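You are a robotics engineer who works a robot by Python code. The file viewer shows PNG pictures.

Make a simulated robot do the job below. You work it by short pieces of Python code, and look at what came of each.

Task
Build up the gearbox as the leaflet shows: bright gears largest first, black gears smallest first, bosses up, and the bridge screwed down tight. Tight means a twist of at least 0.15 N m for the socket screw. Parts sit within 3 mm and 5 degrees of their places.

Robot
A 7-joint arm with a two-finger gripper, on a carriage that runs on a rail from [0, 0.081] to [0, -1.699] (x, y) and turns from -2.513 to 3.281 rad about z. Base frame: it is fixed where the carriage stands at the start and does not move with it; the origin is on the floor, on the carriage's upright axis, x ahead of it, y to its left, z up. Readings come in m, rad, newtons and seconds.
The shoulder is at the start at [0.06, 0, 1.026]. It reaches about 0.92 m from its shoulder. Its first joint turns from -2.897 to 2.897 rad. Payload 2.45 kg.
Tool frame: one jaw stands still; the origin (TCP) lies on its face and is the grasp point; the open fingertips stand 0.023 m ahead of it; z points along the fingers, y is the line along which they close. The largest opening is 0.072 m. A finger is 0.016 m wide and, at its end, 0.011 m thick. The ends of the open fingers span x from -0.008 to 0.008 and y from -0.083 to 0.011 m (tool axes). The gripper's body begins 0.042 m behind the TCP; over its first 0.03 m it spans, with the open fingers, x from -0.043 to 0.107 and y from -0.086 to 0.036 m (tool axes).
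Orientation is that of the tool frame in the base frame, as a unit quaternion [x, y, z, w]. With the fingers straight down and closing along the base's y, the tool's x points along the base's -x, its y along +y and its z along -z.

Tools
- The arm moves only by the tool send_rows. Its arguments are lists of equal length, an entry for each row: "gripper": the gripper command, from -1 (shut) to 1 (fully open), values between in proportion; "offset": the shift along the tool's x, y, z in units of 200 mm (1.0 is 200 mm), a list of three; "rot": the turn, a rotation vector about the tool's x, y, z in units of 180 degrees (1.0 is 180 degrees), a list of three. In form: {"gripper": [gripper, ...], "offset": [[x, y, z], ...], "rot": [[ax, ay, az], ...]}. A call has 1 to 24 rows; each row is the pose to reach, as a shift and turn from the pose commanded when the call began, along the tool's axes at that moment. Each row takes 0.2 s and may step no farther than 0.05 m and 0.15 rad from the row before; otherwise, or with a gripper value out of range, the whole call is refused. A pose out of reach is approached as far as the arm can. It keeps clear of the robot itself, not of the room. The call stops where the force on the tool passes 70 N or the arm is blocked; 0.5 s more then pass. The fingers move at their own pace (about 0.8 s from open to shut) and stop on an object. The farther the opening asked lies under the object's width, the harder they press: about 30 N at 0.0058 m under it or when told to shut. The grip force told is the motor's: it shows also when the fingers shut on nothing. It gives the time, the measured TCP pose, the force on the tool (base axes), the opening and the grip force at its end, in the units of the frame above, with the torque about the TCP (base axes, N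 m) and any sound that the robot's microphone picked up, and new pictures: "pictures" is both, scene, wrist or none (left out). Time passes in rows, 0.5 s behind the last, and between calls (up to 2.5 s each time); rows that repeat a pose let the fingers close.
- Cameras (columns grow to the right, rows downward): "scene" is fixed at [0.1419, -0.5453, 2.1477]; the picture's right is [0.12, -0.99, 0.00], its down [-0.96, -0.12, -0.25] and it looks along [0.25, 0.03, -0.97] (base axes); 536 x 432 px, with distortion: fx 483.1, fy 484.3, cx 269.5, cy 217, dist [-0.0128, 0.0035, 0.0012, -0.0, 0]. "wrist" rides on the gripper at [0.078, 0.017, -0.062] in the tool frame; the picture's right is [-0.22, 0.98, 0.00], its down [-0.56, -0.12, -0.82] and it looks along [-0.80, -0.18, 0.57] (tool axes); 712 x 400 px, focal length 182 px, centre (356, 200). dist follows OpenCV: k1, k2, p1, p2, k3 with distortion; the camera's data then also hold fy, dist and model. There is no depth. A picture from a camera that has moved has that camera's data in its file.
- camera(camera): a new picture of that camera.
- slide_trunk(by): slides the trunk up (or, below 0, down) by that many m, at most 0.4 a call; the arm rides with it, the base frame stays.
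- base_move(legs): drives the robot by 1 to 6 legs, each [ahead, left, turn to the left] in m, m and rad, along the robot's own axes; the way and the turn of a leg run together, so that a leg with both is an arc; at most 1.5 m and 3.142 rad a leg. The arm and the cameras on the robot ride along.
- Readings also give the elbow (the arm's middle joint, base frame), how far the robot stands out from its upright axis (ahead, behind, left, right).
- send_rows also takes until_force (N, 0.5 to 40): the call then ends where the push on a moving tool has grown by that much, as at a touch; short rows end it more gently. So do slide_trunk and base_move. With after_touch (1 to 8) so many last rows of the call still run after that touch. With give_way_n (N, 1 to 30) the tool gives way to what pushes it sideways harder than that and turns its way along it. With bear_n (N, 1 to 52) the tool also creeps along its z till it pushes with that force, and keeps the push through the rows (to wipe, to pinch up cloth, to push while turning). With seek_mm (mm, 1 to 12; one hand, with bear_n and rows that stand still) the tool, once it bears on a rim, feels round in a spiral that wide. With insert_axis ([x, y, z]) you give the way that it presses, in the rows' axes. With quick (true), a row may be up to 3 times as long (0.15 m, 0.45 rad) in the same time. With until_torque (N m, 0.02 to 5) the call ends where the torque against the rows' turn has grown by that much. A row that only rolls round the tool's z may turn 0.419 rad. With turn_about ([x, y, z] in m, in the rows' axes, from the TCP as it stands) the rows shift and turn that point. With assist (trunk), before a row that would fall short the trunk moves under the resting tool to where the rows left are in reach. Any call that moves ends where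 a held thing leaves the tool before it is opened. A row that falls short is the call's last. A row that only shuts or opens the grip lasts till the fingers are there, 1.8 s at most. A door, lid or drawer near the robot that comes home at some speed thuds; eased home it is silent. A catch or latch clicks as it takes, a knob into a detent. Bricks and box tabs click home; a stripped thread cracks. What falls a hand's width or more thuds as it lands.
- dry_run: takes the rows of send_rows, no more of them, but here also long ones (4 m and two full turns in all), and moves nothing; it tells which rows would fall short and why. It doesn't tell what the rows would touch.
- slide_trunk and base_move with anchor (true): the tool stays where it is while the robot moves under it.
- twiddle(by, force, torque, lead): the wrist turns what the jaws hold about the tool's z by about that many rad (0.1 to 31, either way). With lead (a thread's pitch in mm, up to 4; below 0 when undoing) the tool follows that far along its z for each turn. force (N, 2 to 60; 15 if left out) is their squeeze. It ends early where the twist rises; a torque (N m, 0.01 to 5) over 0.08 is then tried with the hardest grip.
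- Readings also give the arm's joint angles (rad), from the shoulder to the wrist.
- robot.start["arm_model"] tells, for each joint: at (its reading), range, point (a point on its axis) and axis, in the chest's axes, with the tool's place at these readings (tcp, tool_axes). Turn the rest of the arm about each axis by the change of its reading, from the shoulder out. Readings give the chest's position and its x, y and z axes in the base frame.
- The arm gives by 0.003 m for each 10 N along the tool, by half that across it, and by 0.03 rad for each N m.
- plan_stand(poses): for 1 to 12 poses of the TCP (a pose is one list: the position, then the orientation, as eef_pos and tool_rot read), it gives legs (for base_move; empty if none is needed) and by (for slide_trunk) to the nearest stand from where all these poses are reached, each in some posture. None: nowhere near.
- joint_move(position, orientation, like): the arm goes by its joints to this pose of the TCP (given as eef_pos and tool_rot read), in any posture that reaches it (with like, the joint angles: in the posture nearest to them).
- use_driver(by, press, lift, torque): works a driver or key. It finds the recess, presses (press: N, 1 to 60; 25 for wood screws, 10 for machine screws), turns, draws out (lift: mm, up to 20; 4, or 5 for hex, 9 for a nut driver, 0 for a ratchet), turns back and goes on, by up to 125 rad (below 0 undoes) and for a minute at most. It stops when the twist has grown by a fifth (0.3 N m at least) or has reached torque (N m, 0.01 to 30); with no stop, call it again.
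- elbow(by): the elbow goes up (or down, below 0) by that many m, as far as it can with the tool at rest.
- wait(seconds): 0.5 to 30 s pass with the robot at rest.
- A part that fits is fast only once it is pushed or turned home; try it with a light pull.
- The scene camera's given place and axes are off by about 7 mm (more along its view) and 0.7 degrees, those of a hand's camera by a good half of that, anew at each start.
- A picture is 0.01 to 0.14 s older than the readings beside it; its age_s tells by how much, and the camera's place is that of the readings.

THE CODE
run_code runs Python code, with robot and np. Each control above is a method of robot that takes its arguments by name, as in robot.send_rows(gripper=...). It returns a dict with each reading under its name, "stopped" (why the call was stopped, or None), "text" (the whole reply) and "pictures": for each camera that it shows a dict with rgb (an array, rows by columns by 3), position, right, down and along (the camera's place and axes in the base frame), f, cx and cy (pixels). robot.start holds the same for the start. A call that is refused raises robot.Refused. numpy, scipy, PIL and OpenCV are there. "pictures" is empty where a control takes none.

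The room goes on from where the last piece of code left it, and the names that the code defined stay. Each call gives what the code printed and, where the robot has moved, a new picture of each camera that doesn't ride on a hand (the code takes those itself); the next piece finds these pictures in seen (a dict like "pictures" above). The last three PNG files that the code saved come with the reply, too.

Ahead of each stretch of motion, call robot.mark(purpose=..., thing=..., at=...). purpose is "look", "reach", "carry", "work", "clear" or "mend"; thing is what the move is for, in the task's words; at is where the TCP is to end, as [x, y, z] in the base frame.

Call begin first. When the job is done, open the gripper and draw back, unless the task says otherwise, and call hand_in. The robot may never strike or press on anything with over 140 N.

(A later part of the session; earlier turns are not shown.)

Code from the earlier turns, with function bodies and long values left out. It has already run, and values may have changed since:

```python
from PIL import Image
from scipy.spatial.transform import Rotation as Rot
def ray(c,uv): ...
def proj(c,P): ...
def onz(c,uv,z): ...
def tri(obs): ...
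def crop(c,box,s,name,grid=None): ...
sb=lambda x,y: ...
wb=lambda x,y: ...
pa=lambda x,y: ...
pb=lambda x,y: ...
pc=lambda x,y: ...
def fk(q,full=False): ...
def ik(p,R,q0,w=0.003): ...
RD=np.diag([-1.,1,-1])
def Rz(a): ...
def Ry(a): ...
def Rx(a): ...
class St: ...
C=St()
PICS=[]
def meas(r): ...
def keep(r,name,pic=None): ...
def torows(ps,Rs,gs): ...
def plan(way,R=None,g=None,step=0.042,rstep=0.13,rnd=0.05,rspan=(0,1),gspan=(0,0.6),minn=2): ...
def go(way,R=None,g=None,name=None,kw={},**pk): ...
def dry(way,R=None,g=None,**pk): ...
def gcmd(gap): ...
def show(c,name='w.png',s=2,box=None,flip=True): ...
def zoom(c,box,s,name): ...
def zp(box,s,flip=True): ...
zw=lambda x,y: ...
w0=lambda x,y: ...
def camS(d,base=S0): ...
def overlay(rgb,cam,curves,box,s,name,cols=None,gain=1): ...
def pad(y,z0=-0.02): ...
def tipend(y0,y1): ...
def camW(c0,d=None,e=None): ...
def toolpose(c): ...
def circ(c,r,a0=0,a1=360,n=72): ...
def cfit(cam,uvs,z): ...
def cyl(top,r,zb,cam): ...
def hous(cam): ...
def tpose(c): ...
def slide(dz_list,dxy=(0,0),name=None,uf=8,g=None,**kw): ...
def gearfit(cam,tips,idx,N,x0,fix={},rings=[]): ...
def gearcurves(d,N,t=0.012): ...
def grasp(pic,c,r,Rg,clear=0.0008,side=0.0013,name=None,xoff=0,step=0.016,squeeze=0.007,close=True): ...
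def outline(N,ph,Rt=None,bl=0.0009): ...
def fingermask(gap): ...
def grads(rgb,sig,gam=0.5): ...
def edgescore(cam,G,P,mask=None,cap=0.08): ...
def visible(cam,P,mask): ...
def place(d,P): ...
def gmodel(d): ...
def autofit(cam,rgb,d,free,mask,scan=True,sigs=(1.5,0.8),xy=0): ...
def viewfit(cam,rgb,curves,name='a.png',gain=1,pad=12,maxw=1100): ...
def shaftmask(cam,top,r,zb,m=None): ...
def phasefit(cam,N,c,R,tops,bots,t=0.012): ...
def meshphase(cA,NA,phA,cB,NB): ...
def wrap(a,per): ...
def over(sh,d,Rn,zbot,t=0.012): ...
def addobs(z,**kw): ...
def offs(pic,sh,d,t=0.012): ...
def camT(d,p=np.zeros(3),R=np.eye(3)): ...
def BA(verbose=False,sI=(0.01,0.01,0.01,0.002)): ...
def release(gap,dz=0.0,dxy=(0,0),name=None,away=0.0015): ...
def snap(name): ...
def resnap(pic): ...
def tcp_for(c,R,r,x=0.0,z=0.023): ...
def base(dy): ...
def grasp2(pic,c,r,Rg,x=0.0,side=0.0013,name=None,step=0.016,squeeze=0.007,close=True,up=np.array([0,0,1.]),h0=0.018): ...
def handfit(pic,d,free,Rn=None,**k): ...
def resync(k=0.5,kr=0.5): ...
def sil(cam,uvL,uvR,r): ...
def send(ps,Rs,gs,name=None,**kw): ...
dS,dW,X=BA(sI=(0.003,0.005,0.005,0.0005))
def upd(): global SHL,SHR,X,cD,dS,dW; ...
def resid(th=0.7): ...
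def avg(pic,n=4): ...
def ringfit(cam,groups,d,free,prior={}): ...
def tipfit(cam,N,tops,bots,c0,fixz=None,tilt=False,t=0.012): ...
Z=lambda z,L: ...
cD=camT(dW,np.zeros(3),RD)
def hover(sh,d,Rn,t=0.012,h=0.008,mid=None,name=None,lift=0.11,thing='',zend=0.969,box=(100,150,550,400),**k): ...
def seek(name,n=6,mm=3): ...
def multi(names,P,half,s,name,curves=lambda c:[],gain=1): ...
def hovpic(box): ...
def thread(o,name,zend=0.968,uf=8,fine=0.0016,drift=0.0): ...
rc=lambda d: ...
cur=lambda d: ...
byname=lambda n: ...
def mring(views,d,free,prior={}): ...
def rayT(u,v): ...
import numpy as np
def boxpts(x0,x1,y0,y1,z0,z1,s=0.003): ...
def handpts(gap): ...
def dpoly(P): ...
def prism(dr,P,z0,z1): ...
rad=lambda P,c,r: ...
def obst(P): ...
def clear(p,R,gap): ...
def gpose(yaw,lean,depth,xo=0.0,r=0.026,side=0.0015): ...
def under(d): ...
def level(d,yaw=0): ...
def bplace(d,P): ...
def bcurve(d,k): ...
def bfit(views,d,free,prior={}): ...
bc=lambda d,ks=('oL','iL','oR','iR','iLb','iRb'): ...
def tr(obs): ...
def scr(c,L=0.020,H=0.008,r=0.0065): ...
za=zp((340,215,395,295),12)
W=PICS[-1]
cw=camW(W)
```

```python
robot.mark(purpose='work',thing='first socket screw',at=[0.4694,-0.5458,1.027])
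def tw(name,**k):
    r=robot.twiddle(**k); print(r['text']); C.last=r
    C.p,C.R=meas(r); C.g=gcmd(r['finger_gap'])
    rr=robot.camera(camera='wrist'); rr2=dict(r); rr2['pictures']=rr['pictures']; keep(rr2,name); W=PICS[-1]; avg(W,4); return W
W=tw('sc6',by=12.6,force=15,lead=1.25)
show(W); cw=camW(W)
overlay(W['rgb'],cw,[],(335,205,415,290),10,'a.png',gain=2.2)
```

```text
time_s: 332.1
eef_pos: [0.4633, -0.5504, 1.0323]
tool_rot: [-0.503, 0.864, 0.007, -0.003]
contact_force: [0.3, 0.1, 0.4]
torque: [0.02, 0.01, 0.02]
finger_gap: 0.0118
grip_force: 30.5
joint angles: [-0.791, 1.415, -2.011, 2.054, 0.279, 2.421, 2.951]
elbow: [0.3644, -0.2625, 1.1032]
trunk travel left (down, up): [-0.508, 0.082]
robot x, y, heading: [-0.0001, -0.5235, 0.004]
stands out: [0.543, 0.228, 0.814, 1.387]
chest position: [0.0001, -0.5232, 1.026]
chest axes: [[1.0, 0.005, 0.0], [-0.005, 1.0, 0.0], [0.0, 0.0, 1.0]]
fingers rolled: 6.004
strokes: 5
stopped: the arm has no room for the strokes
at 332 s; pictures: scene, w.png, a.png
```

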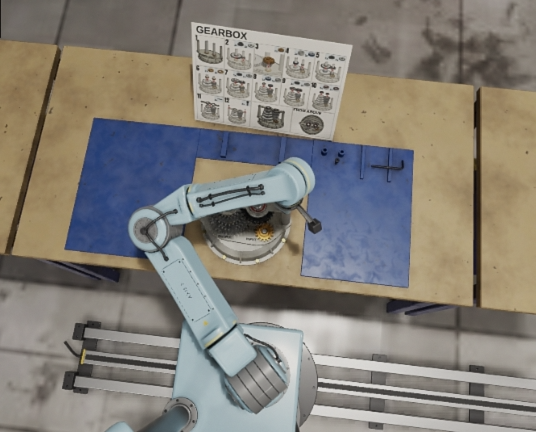

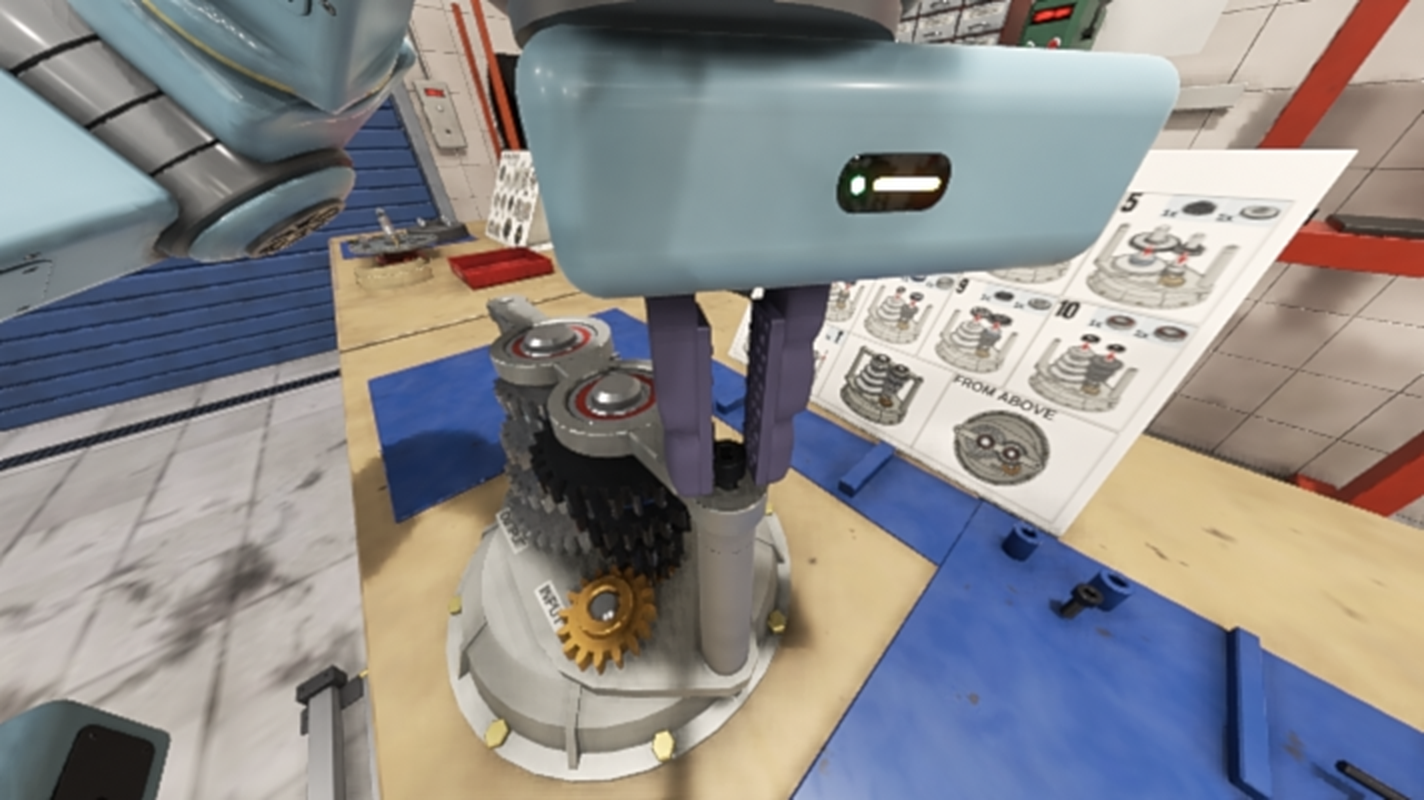

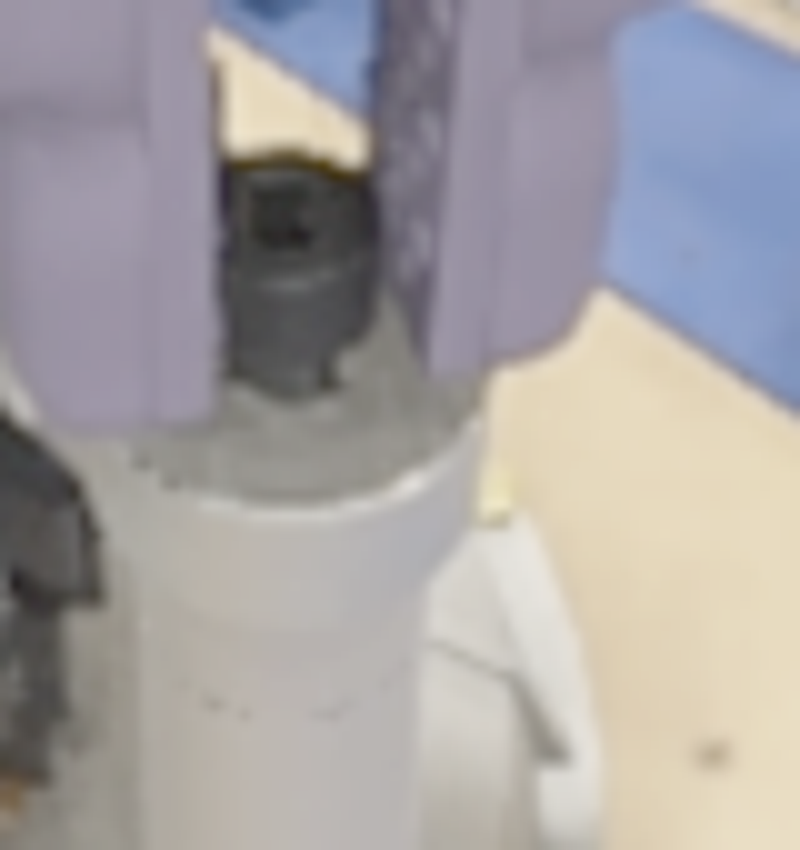

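```python
n=20
rows=dict(gripper=[gcmd(0.021)]*(n+1),offset=[[0,0.004/0.2,-0.011/0.2]]*(n+1),rot=[[0,0,0]]+[[0,0,float(((-0.3927*(k+1)+np.pi)%(2*np.pi)-np.pi)/np.pi)] for k in range(n)])
print(robot.dry_run(**rows)['text'])
print(Rot.from_matrix(C.R@RD.T).as_rotvec(degrees=True))
```

```text
would fall short: row 9, 10, 11, 12, 13, 14, 15, 16 (row 9: joint 6, 7 at its end (1 is at the shoulder); short by 0.001 m and 2.635 rad; another posture of the arm reaches the last pose; with assist the robot looks for a place from which the rows are in reach)
[ 0.8407  0.3603 60.4127]
at 332 s; pictures: scene
```

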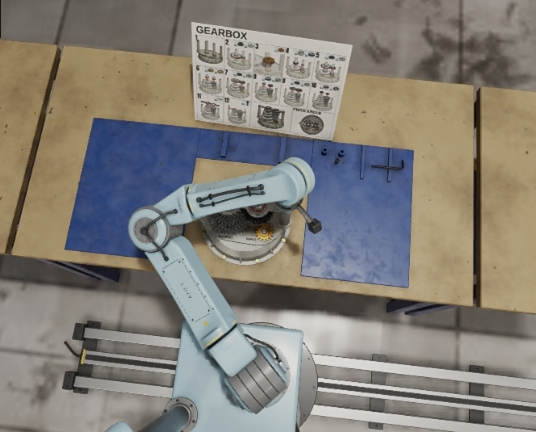

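```python
rows=dict(gripper=[gcmd(0.021)]*(n+1),offset=[[0,0.004/0.2,-0.011/0.2]]*(n+1),rot=[[0,0,-0.125*k] for k in range(n+1)])
try: print(robot.dry_run(**rows)['text'])
except robot.Refused as e: print('refused',e)
```

```text
refused -2.25 is not a number from -2.22222 to 2.22222
at 332 s; pictures: none, as the robot has not moved
```

```python
n=17
rows=dict(gripper=[gcmd(0.021)]*(n+1),offset=[[0,0.004/0.2,-0.011/0.2]]*(n+1),rot=[[0,0,-0.125*k] for k in range(n+1)])
try: print(robot.dry_run(**rows)['text'])
except robot.Refused as e: print('refused',e)
```

```text
every row is in reach
at 332 s; pictures: scene
```

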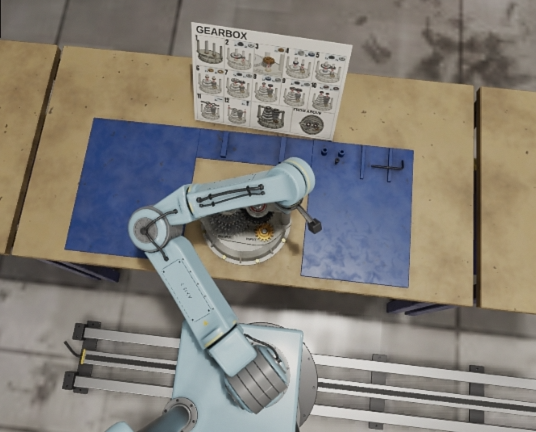

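```python
def rep(r):
    ex=[l for l in r['text'].split('\n') if not any(l.startswith(k) for k in('time_s','eef_pos','tool_rot','contact_force','torque','finger_gap','grip_force','joint','trunk','robot x','stands','chest'))]
    mp,mR=meas(r)
    print('t',r['time_s'],'pos',mp,'err',np.round((mp-C.p)*1e3,1),'rot err',np.round(Rot.from_matrix(mR@C.R.T).as_rotvec(degrees=True),2),'tilt',np.round(mR[:2,2],4),'F',r['contact_force'],'T',r['torque'],'gap',r['finger_gap'],'grip',r['grip_force'],'q',r['joint angles'],ex)
def rolls(offs_,angs,gs,about=None,name=None,**kw):
    """offs_ in tool axes (m), angs about tool z (rad), continuous"""
    if about is not None: kw['turn_about']=[float(v) for v in about]
    r=robot.send_rows(gripper=[float(g) for g in gs],offset=[(np.array(o)/0.2).tolist() for o in offs_],rot=[[0,0,float(a/np.pi)] for a in angs],pictures='wrist' if name else 'none',**kw)
    C.last=r; A=np.zeros(3) if about is None else np.array(about); a=angs[-1]; o=np.array(offs_[-1]); g=gs[-1]
    if r['stopped']:
        print('STOP',r['stopped']); C.p,C.R=meas(r)
    else:
        Rr=Rot.from_rotvec([0,0,a]).as_matrix(); C.p=C.p+C.R@(A+o-Rr@A); C.R=C.R@Rr
    C.g=g
    if name: keep(r,name)
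    rep(r); return r
robot.mark(purpose='mend',thing='first socket screw',at=[0.4699,-0.541,1.043])
up=[0,0.004,-0.011]; n=14; A=np.radians(300.4)
r=rolls([[0,0.001,0],[0,0.004,-0.002],up]+[up]*n,[0,0,0]+[-A*(k+1)/n for k in range(n)],[gcmd(0.021)]*(n+3),name='sc7')
show(PICS[-1])
```

```text
t 336.1 pos [ 0.4598 -0.5491  1.0445] err [-0.2 -0.6  1.1] rot err [0.28 0.22 0.33] tilt [-0.0161  0.0138] F [-0.8, 0.2, -1.2] T [0.02, -0.03, -0.01] gap 0.0209 grip 0.0 q [-0.607, 0.33, -0.831, 2.047, 0.033, 1.065, -0.702] ['elbow: [0.2056, -0.4553, 1.3999]']
at 336 s; pictures: scene, w.png
```

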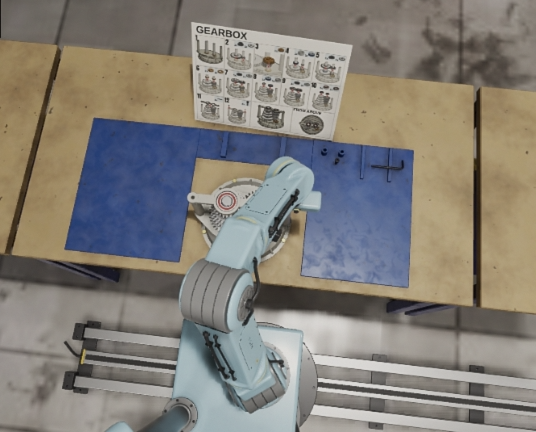

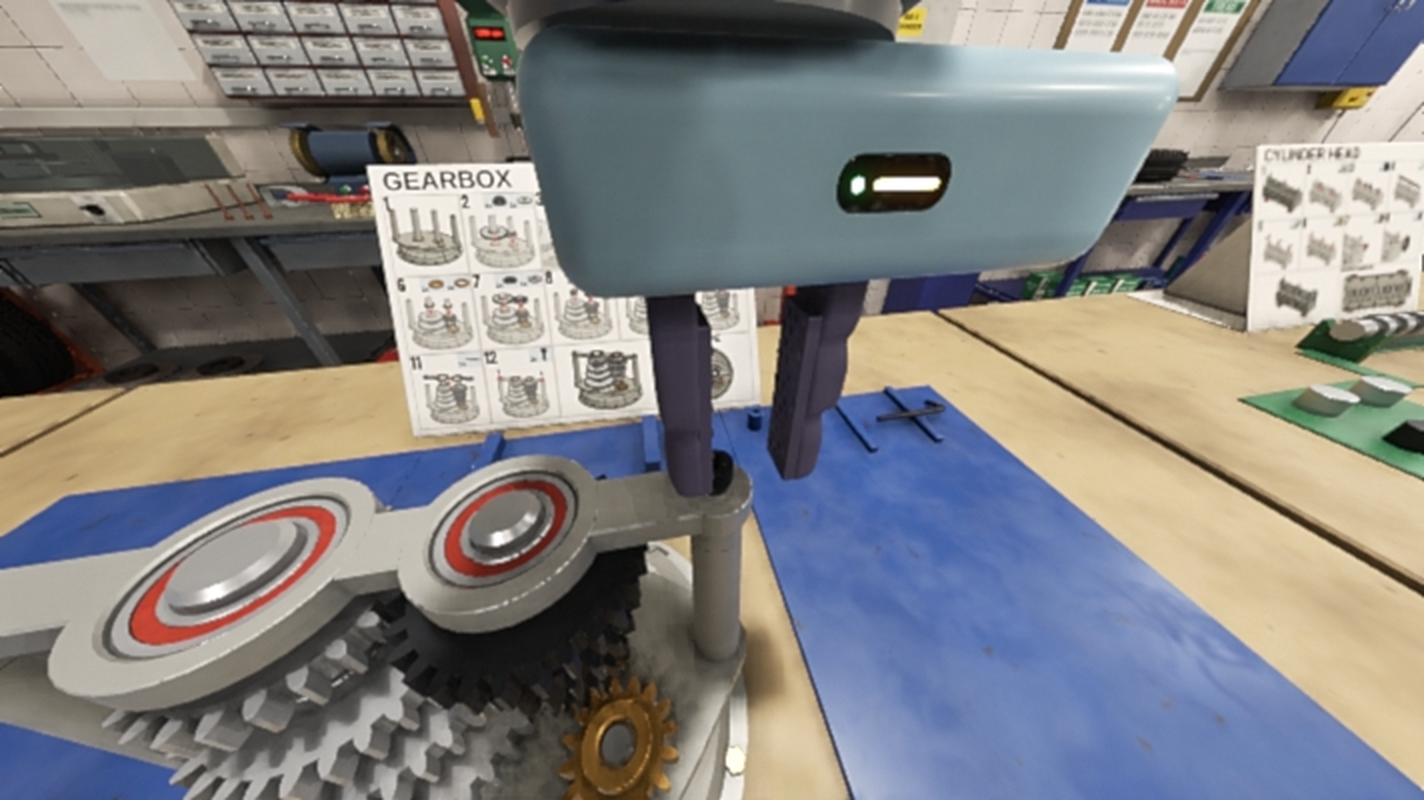

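```python
AX=np.array([0.4699,-0.5515])
def hp(yaw,z,ry,ax=None):
    ax=AX if ax is None else ax
    R=Rz(yaw)@RD; return np.array([ax[0],ax[1],z])+R[:,1]*ry,R
mp,mR=meas(C.last); C.R=Rot.from_rotvec(0.6*Rot.from_matrix(mR@C.R.T).as_rotvec()).as_matrix()@C.R
robot.mark(purpose='work',thing='first socket screw',at=[0.465,-0.554,1.027])
def sendA(poses,gs,ry,name=None,**kw):
    """poses: (p,R) of the TCP; the rows turn about the point ry from the fixed finger"""
    A=np.array([0,-ry,0.]); P0=C.p+C.R@A
    off=[(C.R.T@(p+R@A-P0)/0.2).tolist() for p,R in poses]; rot=[]; prev=np.zeros(3)
    for p,R in poses:
        v=Rot.from_matrix(C.R.T@R).as_rotvec(); a=np.linalg.norm(v)
        if a>1e-6:
            v=min([v/a*(a+2*np.pi*k) for k in (-1,0,1)],key=lambda w:np.linalg.norm(w-prev))
        prev=v; rot.append((v/np.pi).tolist())
    r=robot.send_rows(gripper=[float(g) for g in gs],offset=off,rot=rot,turn_about=A.tolist(),pictures='wrist' if name else 'none',**kw)
    C.last=r; C.g=gs[-1]
    if r['stopped']: print('STOP',r['stopped'])
    else: C.p,C.R=poses[-1][0].copy(),poses[-1][1].copy()
    if name: keep(r,name)
    rep(r); return r
ry=0.0098
poses=[hp(3,1.043,ry)]+[hp(y,1.043,ry) for y in np.linspace(3,120,7)[1:]]+[hp(120,1.036,ry),hp(120,1.0315,ry)]
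try:
    r=sendA(poses,[gcmd(0.0196)]*len(poses),ry,'sc8')
    W=PICS[-1]; avg(W,4)
    overlay(W['rgb'],cD,scr([0,-ry,-0.0168],H=0.007,r=0.0063)[:2],(335,205,415,290),10,'a.png',gain=2.2,cols=['red']*4)
except robot.Refused as e: print('refused',e)
```

```text
refused row 2 steps farther than a row can; nothing moved
at 336 s; pictures: scene
```

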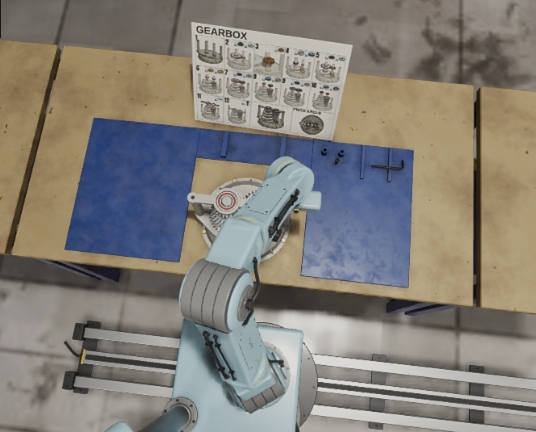

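```python
r=sendA([hp(5,1.043,ry)],[gcmd(0.0196)],ry)
poses=[hp(y,1.043,ry) for y in np.linspace(5,120,7)[1:]]+[hp(120,1.036,ry),hp(120,1.0315,ry)]
try:
    r=sendA(poses,[gcmd(0.0196)]*len(poses),ry,'sc8')
    W=PICS[-1]; avg(W,4)
    overlay(W['rgb'],cD,scr([0,-ry,-0.0168],H=0.007,r=0.0063)[:2],(335,205,415,290),10,'a.png',gain=2.2,cols=['red']*4)
except robot.Refused as e: print('refused',e)
```

```text
t 336.9 pos [ 0.4695 -0.5401  1.0445] err [0.5 1.6 1.5] rot err [ 0.   -0.11 -0.07] tilt [0.002  0.0001] F [-1.1, 0.4, 0.5] T [0.04, 0.0, 0.01] gap 0.0197 grip 0.0 q [-0.607, 0.342, -0.808, 2.028, 0.033, 1.047, -0.731] ['elbow: [0.2079, -0.4511, 1.4014]']
refused row 1 steps farther than a row can; nothing moved
at 337 s; pictures: scene
```

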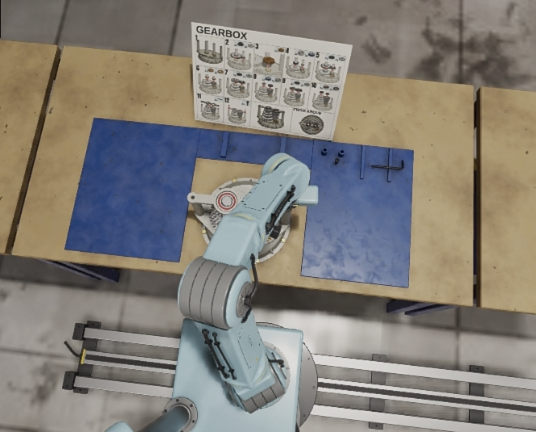

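```python
poses=[hp(y,1.043,ry) for y in (18,38,58,78,98,114)]+[hp(120,1.040,ry),hp(120,1.035,ry),hp(120,1.0315,ry)]
try:
    r=sendA(poses,[gcmd(0.0196)]*len(poses),ry,'sc8',quick=True)
    W=PICS[-1]; avg(W,4)
    overlay(W['rgb'],cD,scr([0,-ry,-0.0168],H=0.007,r=0.0063)[:2],(335,205,415,290),10,'a.png',gain=2.2,cols=['red']*4)
except robot.Refused as e: print('refused',e)
```

```text
t 339.1 pos [ 0.4606 -0.5558  1.031 ] err [-0.8  0.6 -0.5] rot err [-0.16 -0.04 -0.1 ] tilt [ 0.0007 -0.0027] F [-0.1, 0.0, 0.7] T [0.02, 0.02, 0.0] gap 0.0197 grip 0.0 q [-0.206, 0.272, -0.346, 2.068, -0.133, 0.956, -2.552] ['elbow: [0.2039, -0.5043, 1.4067]']
at 339 s; pictures: scene, a.png
```

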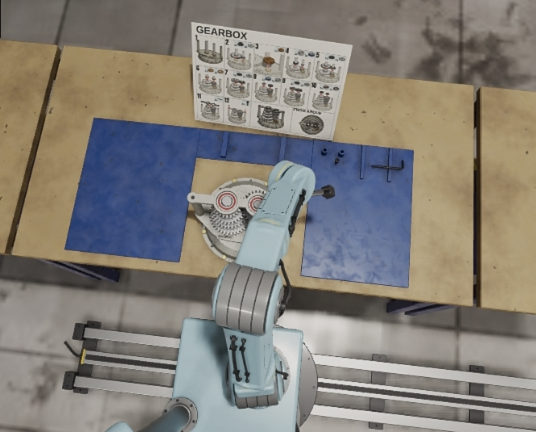

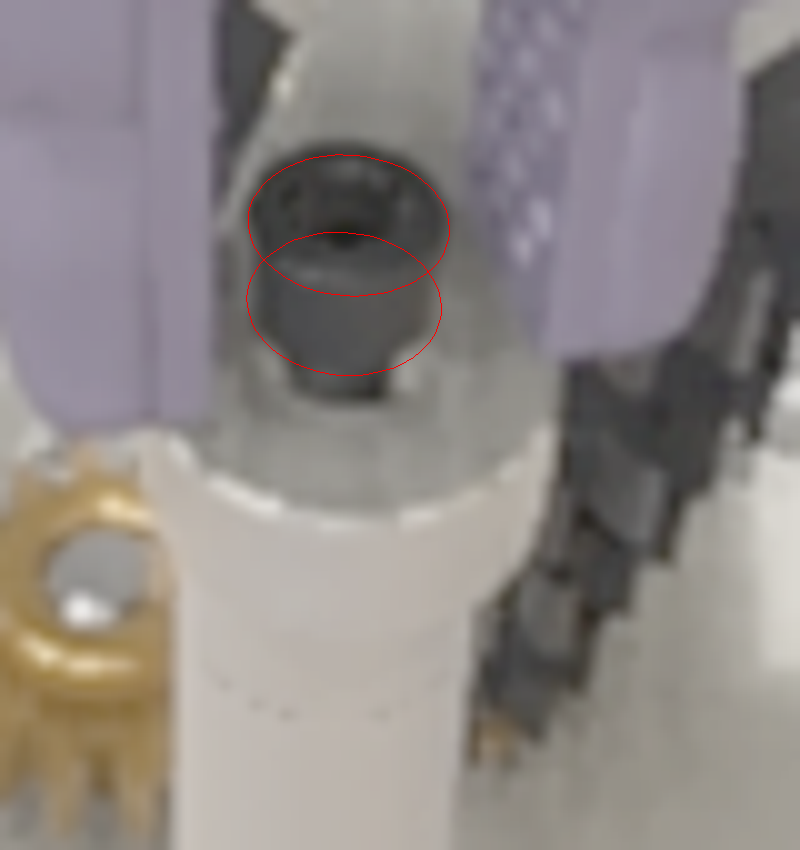

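```python
RG_,RO_=0.0059,0.0098; GO=gcmd(0.0196); GC=gcmd(0.008)
def fwd(z0,z1,y0=120,y1=-60,n=9,ax=None,g=None):
    g=GC if g is None else g
    P=[hp(y0,z0,0.0068,ax),hp(y0,z0,RG_,ax)]; G=[gcmd(0.0135),g]
    v=np.ones(n); v[0]=0.6; v[-1]=0.6; u=np.cumsum(v)/v.sum()
    P+=[hp(y0+(y1-y0)*t,z0+(z1-z0)*t,RG_,ax) for t in u]; G+=[g]*n
    return P,G
def back(z0,z1,y0=-60,y1=120,n=9,ax=None):
    P=[hp(y0,z0,RG_+0.0012,ax),hp(y0,z0,RO_,ax)]; G=[GO,GO]
    v=np.ones(n); v[0]=0.6; v[-1]=0.6; u=np.cumsum(v)/v.sum()
    P+=[hp(y0+(y1-y0)*t,z0+(z1-z0)*t,RO_,ax) for t in u]; G+=[GO]*n
    return P,G
P,G=fwd(1.0312,1.0306)
r=sendA(P,G,RG_,'sc9',quick=True,until_torque=0.2)
W=PICS[-1]; avg(W,3)
overlay(W['rgb'],cD,scr([0,-RG_,-0.0162],H=0.007,r=0.0063)[:2],(335,205,415,290),10,'a.png',gain=2.2,cols=['red']*4)
```

```text
t 342.4 pos [ 0.4752 -0.547   1.0301] err [ 0.2  1.5 -0.5] rot err [-0.21 -0.14 -0.  ] tilt [ 0.0025 -0.0037] F [2.5, -0.4, -0.7] T [0.01, -0.04, -0.02] gap 0.0124 grip 18.2 q [-0.801, 0.517, -1.15, 2.033, 0.272, 1.126, 0.094] ['elbow: [0.2329, -0.3927, 1.3698]']
at 342 s; pictures: scene, a.png
```

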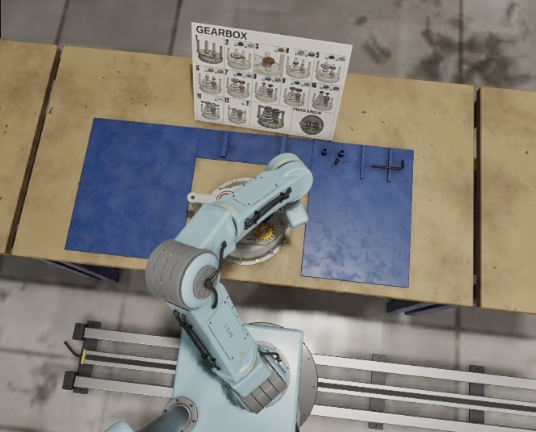

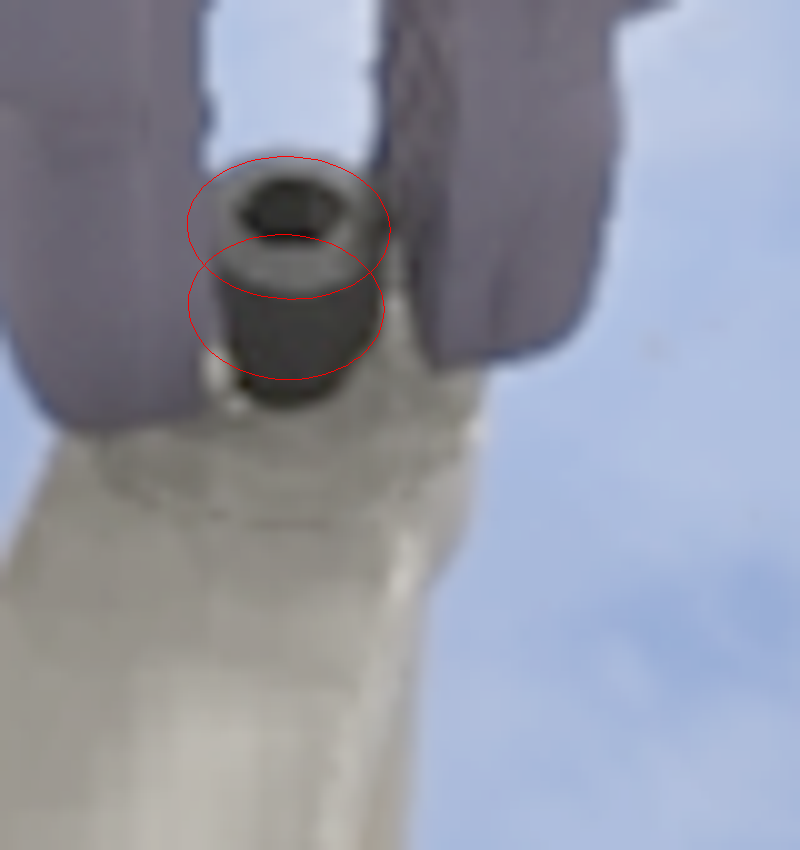

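```python
ims=[]
for nme in ('sc5','sc6','sc8','sc9'):
    Pn=byname(nme); a=(255*(Pn['rgb'][::-1,::-1]/255.)**(1/2.4)).astype(np.uint8)
    ims.append(np.array(Image.fromarray(np.ascontiguousarray(a)).crop((345,212,390,268)).resize((45*8,56*8),Image.BICUBIC)))
Image.fromarray(np.concatenate(ims,1)).resize((1440,448)).save('a.png')
out=[]
for nme,zt in (('sc5',1.0163),('sc6',1.0163),('sc8',1.0163),('sc9',1.0163)):
    Pn=byname(nme); cn=camW(Pn)
    overlay(Pn['rgb'],cn,scr([*AX,zt],H=0.007,r=0.0063)[:2]+[circ([*AX,1.002],0.0135),circ([*AX,1.002],0.0045)],(345,212,390,268),8,'t.png',gain=2.4,cols=['red','red','lime','lime']); out.append(np.array(Image.open('t.png')))
Image.fromarray(np.concatenate(out,1)).save('b.png')
import os; os.remove('t.png')
```

```text
at 342 s; pictures: a.png, b.png
```

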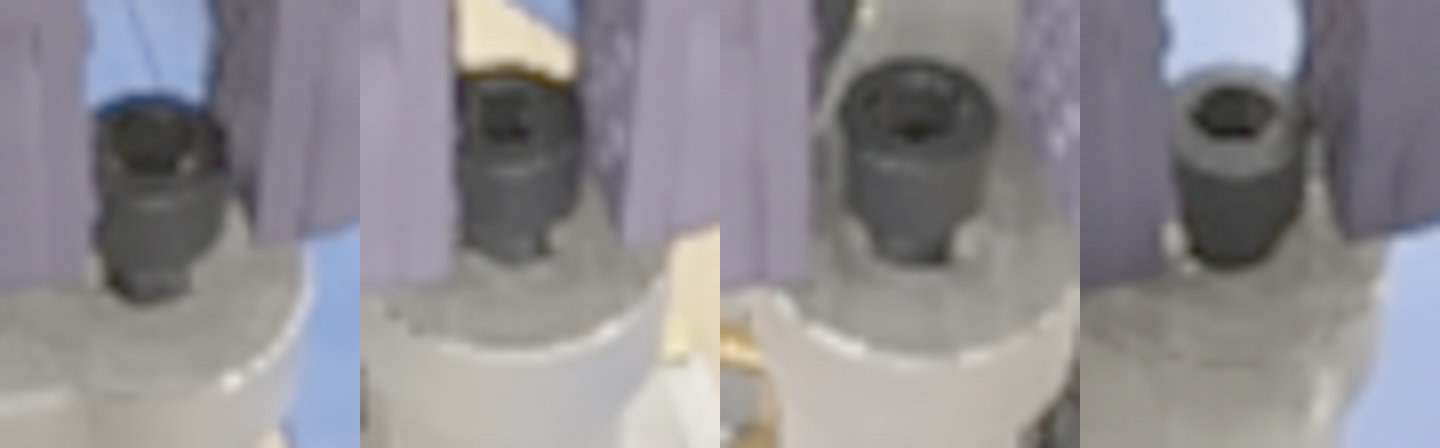

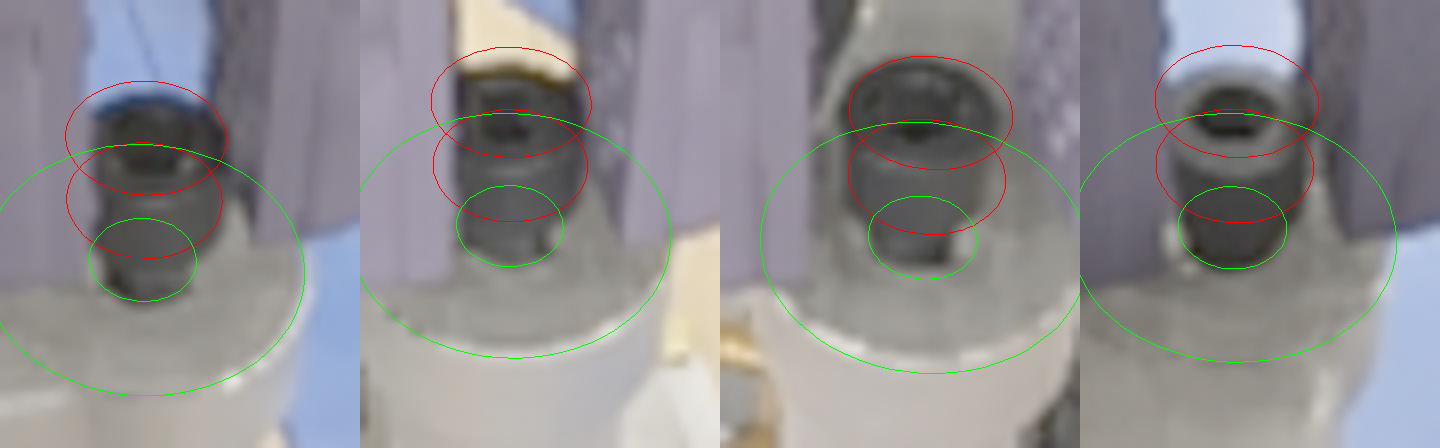

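```python
p0=C.p.copy()
r=send([p0+[0,0,0.001],p0+[0,0,0.002],p0+[0,0,0.002],p0+[0,0,0.002]],[C.R]*4,[GC]*4,'sc10',until_force=5)
W=PICS[-1]; avg(W,3); cn=camW(W)
overlay(W['rgb'],cn,scr([*AX,1.0163],H=0.007,r=0.0063)[:2]+[circ([*AX,1.002],0.0135),circ([*AX,1.002],0.0045)],(345,212,390,268),8,'a.png',gain=2.4,cols=['red','red','lime','lime'])
```

```text
sc10 stop stopped in row 3: the force on the tool changed by as much as was asked; the commanded pose now lies on the row's line, as far along as the tool got pos [ 0.4751 -0.547   1.0301] err mm [ 0.1  1.5 -2.5] rot err deg [-0.21 -0.14 -0.  ] F [2.8, 0.3, 0.2] T [0.0, -0.06, 0.04] gap 0.0124 grip 18.1 q [-0.799, 0.517, -1.148, 2.033, 0.274, 1.124, 0.094] ["stopped in row 3: the force on the tool changed by as much as was asked; the commanded pose now lies on the row's line, as far along as the tool got"]
at 344 s; pictures: scene, a.png
```

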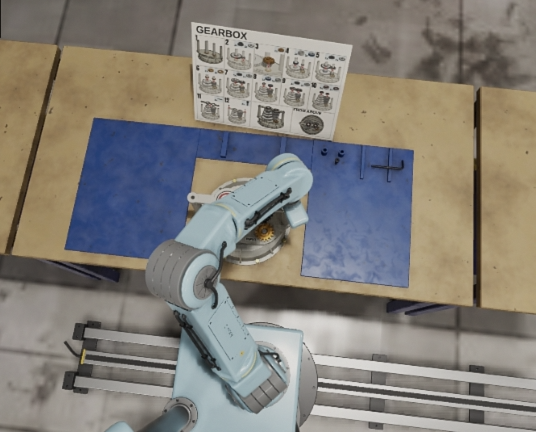

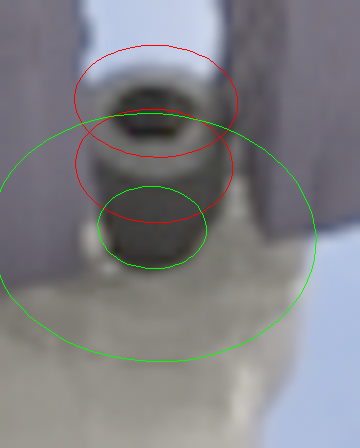

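```python
def meas_head(W,ax=None,zt=1.0163,name='a.png'):
    ax=AX if ax is None else ax
    avg(W,3); cn=camW(W)
    overlay(W['rgb'],cn,scr([*ax,zt],H=0.007,r=0.0063)[:2]+[circ([*ax,1.002],0.0135),circ([*ax,1.002],0.0045)],(340,207,400,272),10,name,gain=2.4,cols=['red','red','lime','lime'])
def cycle(z0,z1,name=None,ax=None,ut=0.2):
    P,G=back(C.p[2],z0,ax=ax); P2,G2=fwd(z0,z1,ax=ax)
    return sendA(P+P2,G+G2,RG_,name,quick=True,until_torque=ut)
r=cycle(1.0306,1.0298,'sc11'); meas_head(PICS[-1],name='a.png')
if r['stopped'] is None:
    r=cycle(1.0300,1.0292,'sc12'); meas_head(PICS[-1],name='b.png')
```

```text
t 348.5 pos [ 0.4751 -0.5468  1.0301] err [0.1 1.8 0.3] rot err [-0.17 -0.3  -0.16] tilt [ 0.0052 -0.003 ] F [3.7, 2.9, 2.8] T [-0.01, -0.01, 0.01] gap 0.0124 grip 17.7 q [-0.799, 0.517, -1.148, 2.032, 0.272, 1.126, 0.099] ['elbow: [0.2341, -0.3918, 1.3681]']
t 353.6 pos [ 0.475  -0.5467  1.0298] err [-0.   1.9  0.6] rot err [-0.17 -0.3   0.1 ] tilt [ 0.0052 -0.003 ] F [-1.0, 0.3, 1.4] T [0.03, -0.01, -0.01] gap 0.012 grip 17.5 q [-0.799, 0.518, -1.148, 2.033, 0.279, 1.124, 0.093] ['elbow: [0.2341, -0.3918, 1.3681]']
at 354 s; pictures: scene, a.png, b.png
```

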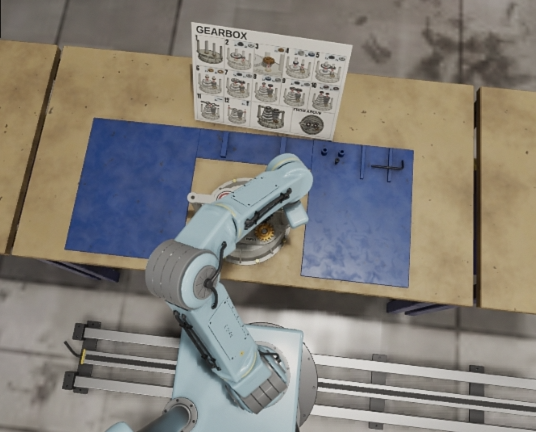

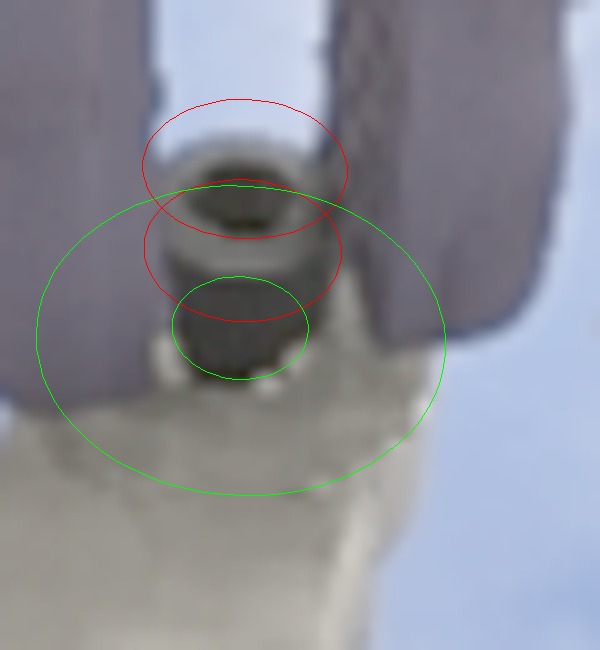

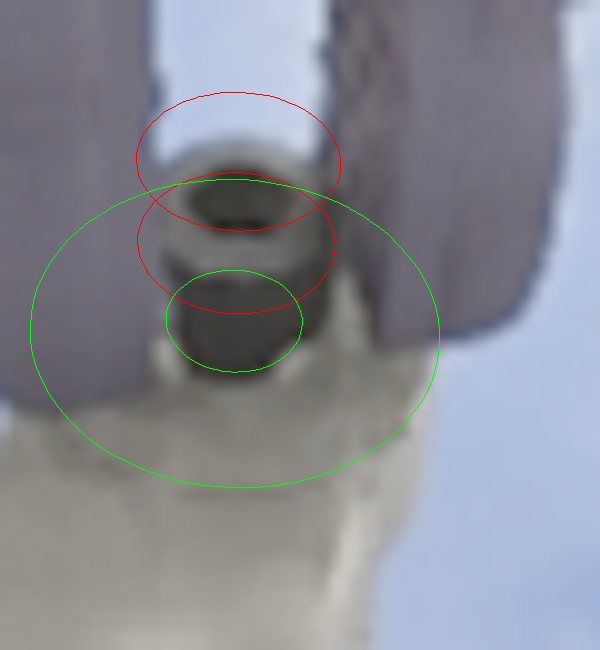

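```python
z=1.0292
for k in range(5):
    z1=max(z-0.0006,1.0265)
    r=cycle(z,z1,'sc13' if k==4 else None,ut=0.13); z=z1
    if r['stopped']: break
if r['stopped'] is None: meas_head(PICS[-1],name='a.png')
```

```text
t 358.6 pos [ 0.4746 -0.5479  1.0303] err [-0.4  0.6  1.7] rot err [-0.34 -0.6  -0.16] tilt [ 0.0104 -0.006 ] F [1.2, 3.3, 0.2] T [0.02, 0.04, -0.03] gap 0.012 grip 17.9 q [-0.801, 0.52, -1.152, 2.037, 0.283, 1.119, 0.094] ['elbow: [0.234, -0.3953, 1.3691]']
t 363.6 pos [ 0.4756 -0.5479  1.0295] err [0.6 0.6 1.5] rot err [-0.44 -0.54  0.1 ] tilt [ 0.0094 -0.0077] F [3.5, -0.9, 2.7] T [-0.03, 0.01, 0.0] gap 0.012 grip 17.5 q [-0.801, 0.518, -1.148, 2.039, 0.281, 1.112, 0.098] ['elbow: [0.234, -0.3953, 1.3691]']
t 368.6 pos [ 0.4753 -0.5473  1.0287] err [0.3 1.2 1.3] rot err [-0.13 -0.45 -0.  ] tilt [ 0.0079 -0.0023] F [1.7, 1.4, 1.4] T [-0.04, -0.02, 0.02] gap 0.012 grip 17.5 q [-0.798, 0.52, -1.147, 2.037, 0.284, 1.119, 0.093] ['elbow: [0.2361, -0.3914, 1.3675]']
t 373.5 pos [ 0.4741 -0.5468  1.0271] err [-0.9  1.8  0.3] rot err [-0.17 -0.3  -0.  ] tilt [ 0.0052 -0.003 ] F [4.8, 0.9, 0.2] T [0.01, -0.04, 0.03] gap 0.012 grip 16.7 q [-0.794, 0.515, -1.136, 2.042, 0.283, 1.108, 0.099] ['elbow: [0.236, -0.3939, 1.3726]']
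t 378.5 pos [ 0.4743 -0.547   1.027 ] err [-0.7  1.5  0.5] rot err [-0.23 -0.4   0.16] tilt [ 0.0069 -0.004 ] F [2.1, -0.3, 0.7] T [-0.02, -0.03, -0.02] gap 0.012 grip 17.5 q [-0.794, 0.518, -1.14, 2.037, 0.281, 1.115, 0.094] ['elbow: [0.2357, -0.3928, 1.3676]']
at 379 s; pictures: scene, a.png
```

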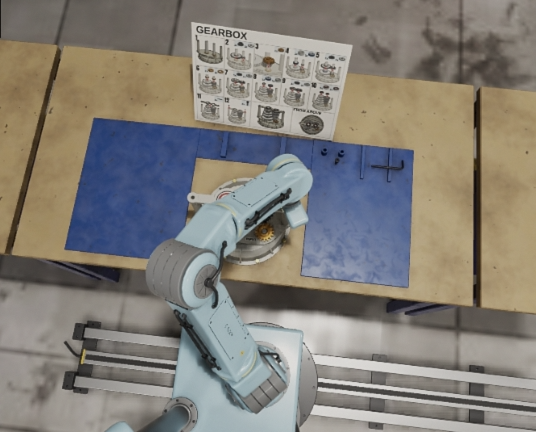

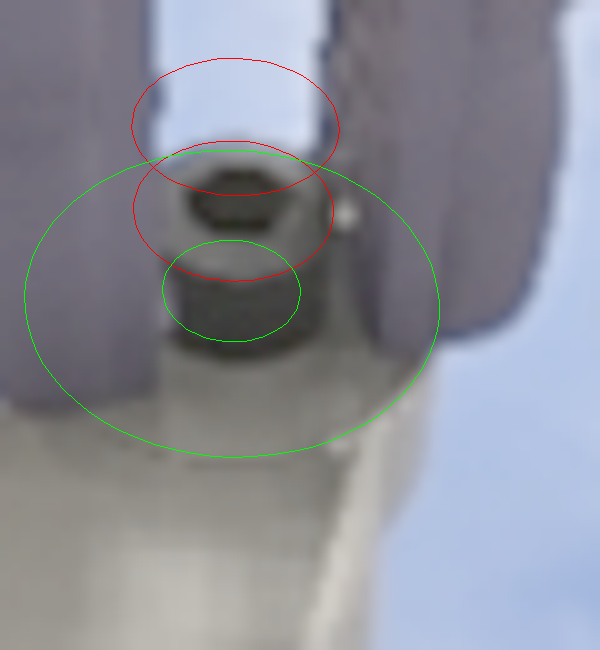

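```python
for k in range(3):
    r=cycle(1.0264,1.0260,'sc14',ut=0.10)
    if r['stopped'] or abs(r['torque'][2])>0.07: break
print(Rot.from_matrix(meas(r)[1]@RD.T).as_rotvec(degrees=True))
meas_head(PICS[-1],name='a.png')
```

```text
STOP stopped in row 18: the torque grew by the amount asked; the commanded pose is now the measured one
t 382.9 pos [ 0.4653 -0.5469  1.0272] err [-9.7  1.6  0.7] rot err [ -0.19  -0.05 115.69] tilt [ 0.0027 -0.0008] F [2.2, 0.2, 0.1] T [-0.04, 0.01, -0.02] gap 0.012 grip 17.3 q [-0.421, 0.312, -0.588, 2.068, -0.019, 0.956, -1.525] ['elbow: [0.2129, -0.4763, 1.4028]', 'stopped in row 18: the torque grew by the amount asked; the commanded pose is now the measured one']
[-0.1193 -0.1193 55.6932]
at 383 s; pictures: scene, a.png
```

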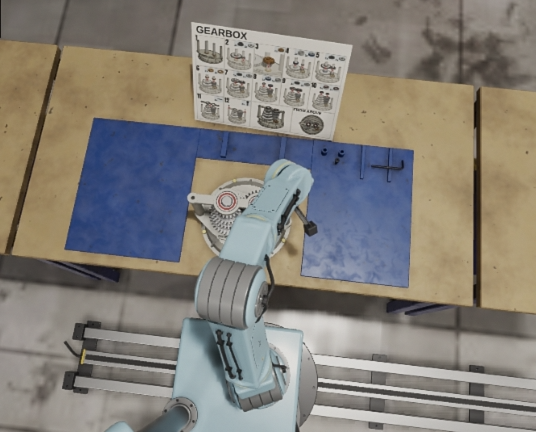

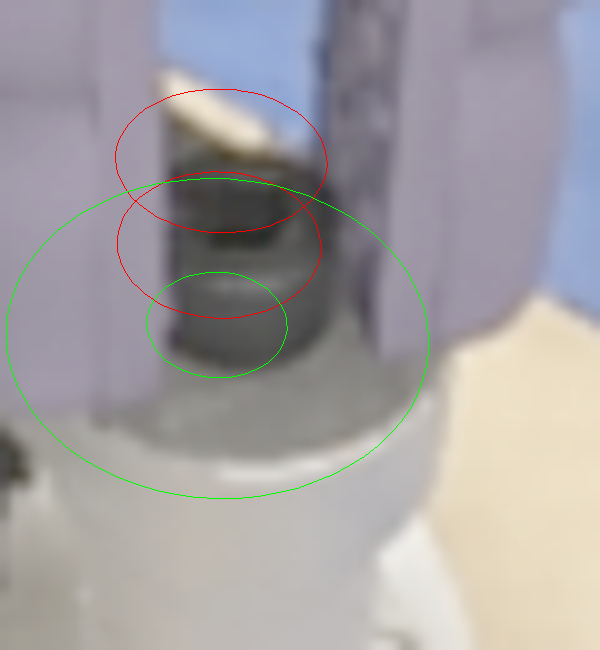

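```python
C.p,C.R=meas(C.last)
def tighten(ut,deg=40,n=16,name=None):
    A=np.array([0,-RG_,0]); P0=C.p+C.R@A; poses=[]
    for a in [0,0]+list(np.linspace(0,deg,n+1)[1:]):
        R=C.R@Rot.from_rotvec([0,0,np.radians(a)]).as_matrix(); poses.append((P0-R@A,R))
    y0=Rot.from_matrix(C.R@RD.T).as_rotvec(degrees=True)[2]
    r=sendA(poses,[-1]*len(poses),RG_,name,until_torque=ut)
    if r['stopped']: C.p,C.R=meas(r)
    mp,mR=meas(r); F=np.array(r['contact_force']); T=np.array(r['torque'])+np.cross(-mR@A,F)
    print('turned',y0-Rot.from_matrix(mR@RD.T).as_rotvec(degrees=True)[2],'axis torque',T[2]); return r
r=tighten(0.25,name='sc15')
print(r['text'])
```

```text
t 389.9 pos [ 0.4667 -0.5463  1.0276] err [-1.9 -1.8  0.4] rot err [ 0.08 -0.07  0.29] tilt [0.004  0.0006] F [-3.4, 0.3, 2.8] T [-0.01, -0.01, 0.05] gap 0.012 grip 29.7 q [-0.536, 0.347, -0.733, 2.061, 0.051, 0.979, -0.913] ['elbow: [0.2124, -0.4611, 1.3944]']
turned 39.708599530979726 axis torque 0.06879697584110864
time_s: 389.9
eef_pos: [0.4667, -0.5463, 1.0276]
tool_rot: [-0.139, 0.99, 0.0, 0.002]
contact_force: [-3.4, 0.3, 2.8]
torque: [-0.01, -0.01, 0.05]
finger_gap: 0.012
grip_force: 29.7
joint angles: [-0.536, 0.347, -0.733, 2.061, 0.051, 0.979, -0.913]
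elbow: [0.2124, -0.4611, 1.3944]
joints allow a turn about the tool's z of: [5.934, -2.443]
trunk travel left (down, up): [-0.507, 0.083]
robot x, y, heading: [-0.0001, -0.5235, 0.004]
stands out: [0.529, 0.228, 0.814, 1.387]
chest position: [0.0003, -0.5228, 1.0251]
chest axes: [[1.0, 0.0049, 0.0005], [-0.0049, 1.0, 0.0], [-0.0005, 0.0, 1.0]]
at 390 s; pictures: scene
```

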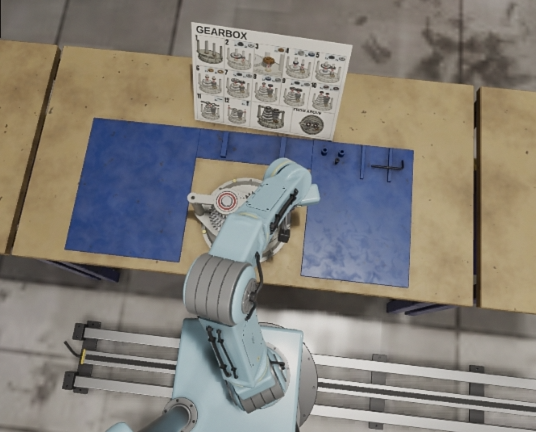

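```python
W=PICS[-1]; avg(W,10)
ims=[]
for nme in ('sc13','sc14','sc15'):
    Pn=byname(nme); a=(255*np.clip(Pn['rgb'][::-1,::-1]/160.,0,1)**(1/2.2)).astype(np.uint8)
    ims.append(np.array(Image.fromarray(np.ascontiguousarray(a)).crop((347,214,387,262)).resize((40*12,48*12),Image.BICUBIC)))
Image.fromarray(np.concatenate(ims,1)).save('a.png')
```

```text
at 390 s; pictures: a.png
```

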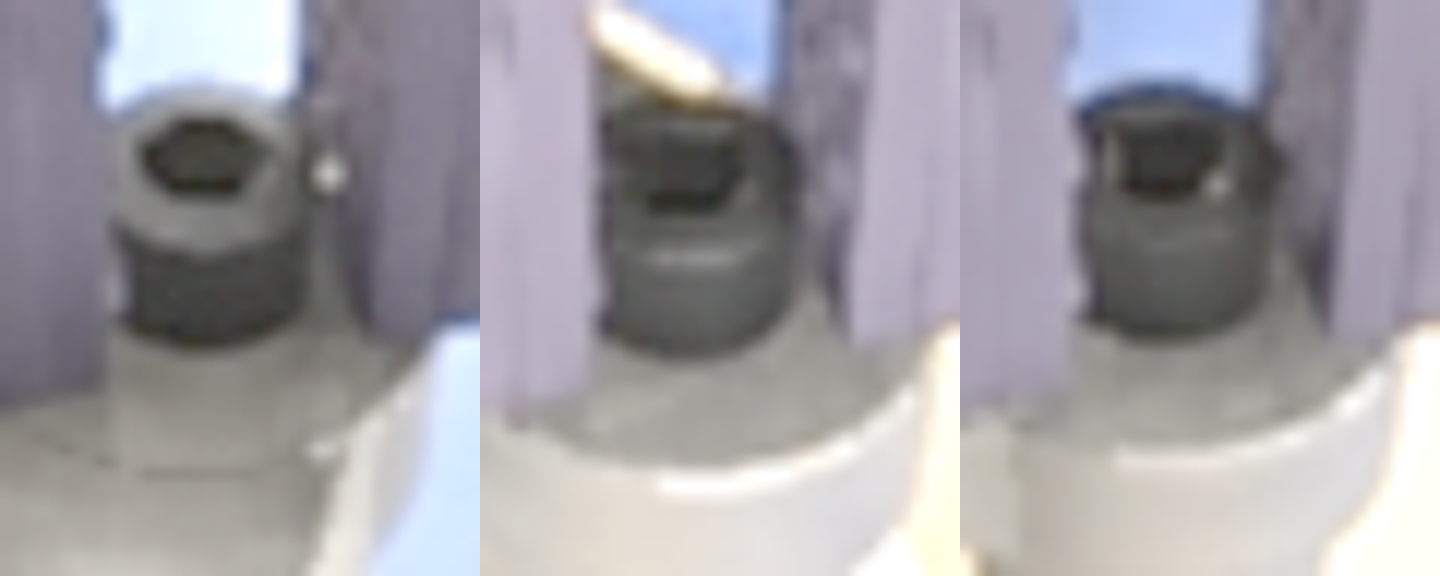

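```python
r=tighten(0.10,deg=30,n=12,name='sc16')
W=PICS[-1]; avg(W,10)
def strip(names,name='a.png'):
    ims=[]
    for nme in names:
        Pn=byname(nme); a=(255*np.clip(Pn['rgb'][::-1,::-1]/160.,0,1)**(1/2.2)).astype(np.uint8)
        ims.append(np.array(Image.fromarray(np.ascontiguousarray(a)).crop((347,214,387,262)).resize((40*12,48*12),Image.BICUBIC)))
    Image.fromarray(np.concatenate(ims,1)).save(name)
strip(('sc14','sc15','sc16'))
```

```text
STOP stopped in row 13: the torque grew by the amount asked; the commanded pose is now the measured one
t 394.3 pos [ 0.4695 -0.5456  1.026 ] err [ 0.9 -1.1 -1.2] rot err [  0.08   0.14 -25.1 ] tilt [0. 0.] F [1.6, 0.7, -0.2] T [0.06, -0.07, -0.04] gap 0.0117 grip 29.7 q [-0.628, 0.387, -0.862, 2.049, 0.113, 1.018, -0.553] ['elbow: [0.2193, -0.4402, 1.3923]', 'stopped in row 13: the torque grew by the amount asked; the commanded pose is now the measured one']
turned 25.096850502432897 axis torque -0.04863835044912079
at 394 s; pictures: scene, a.png
```

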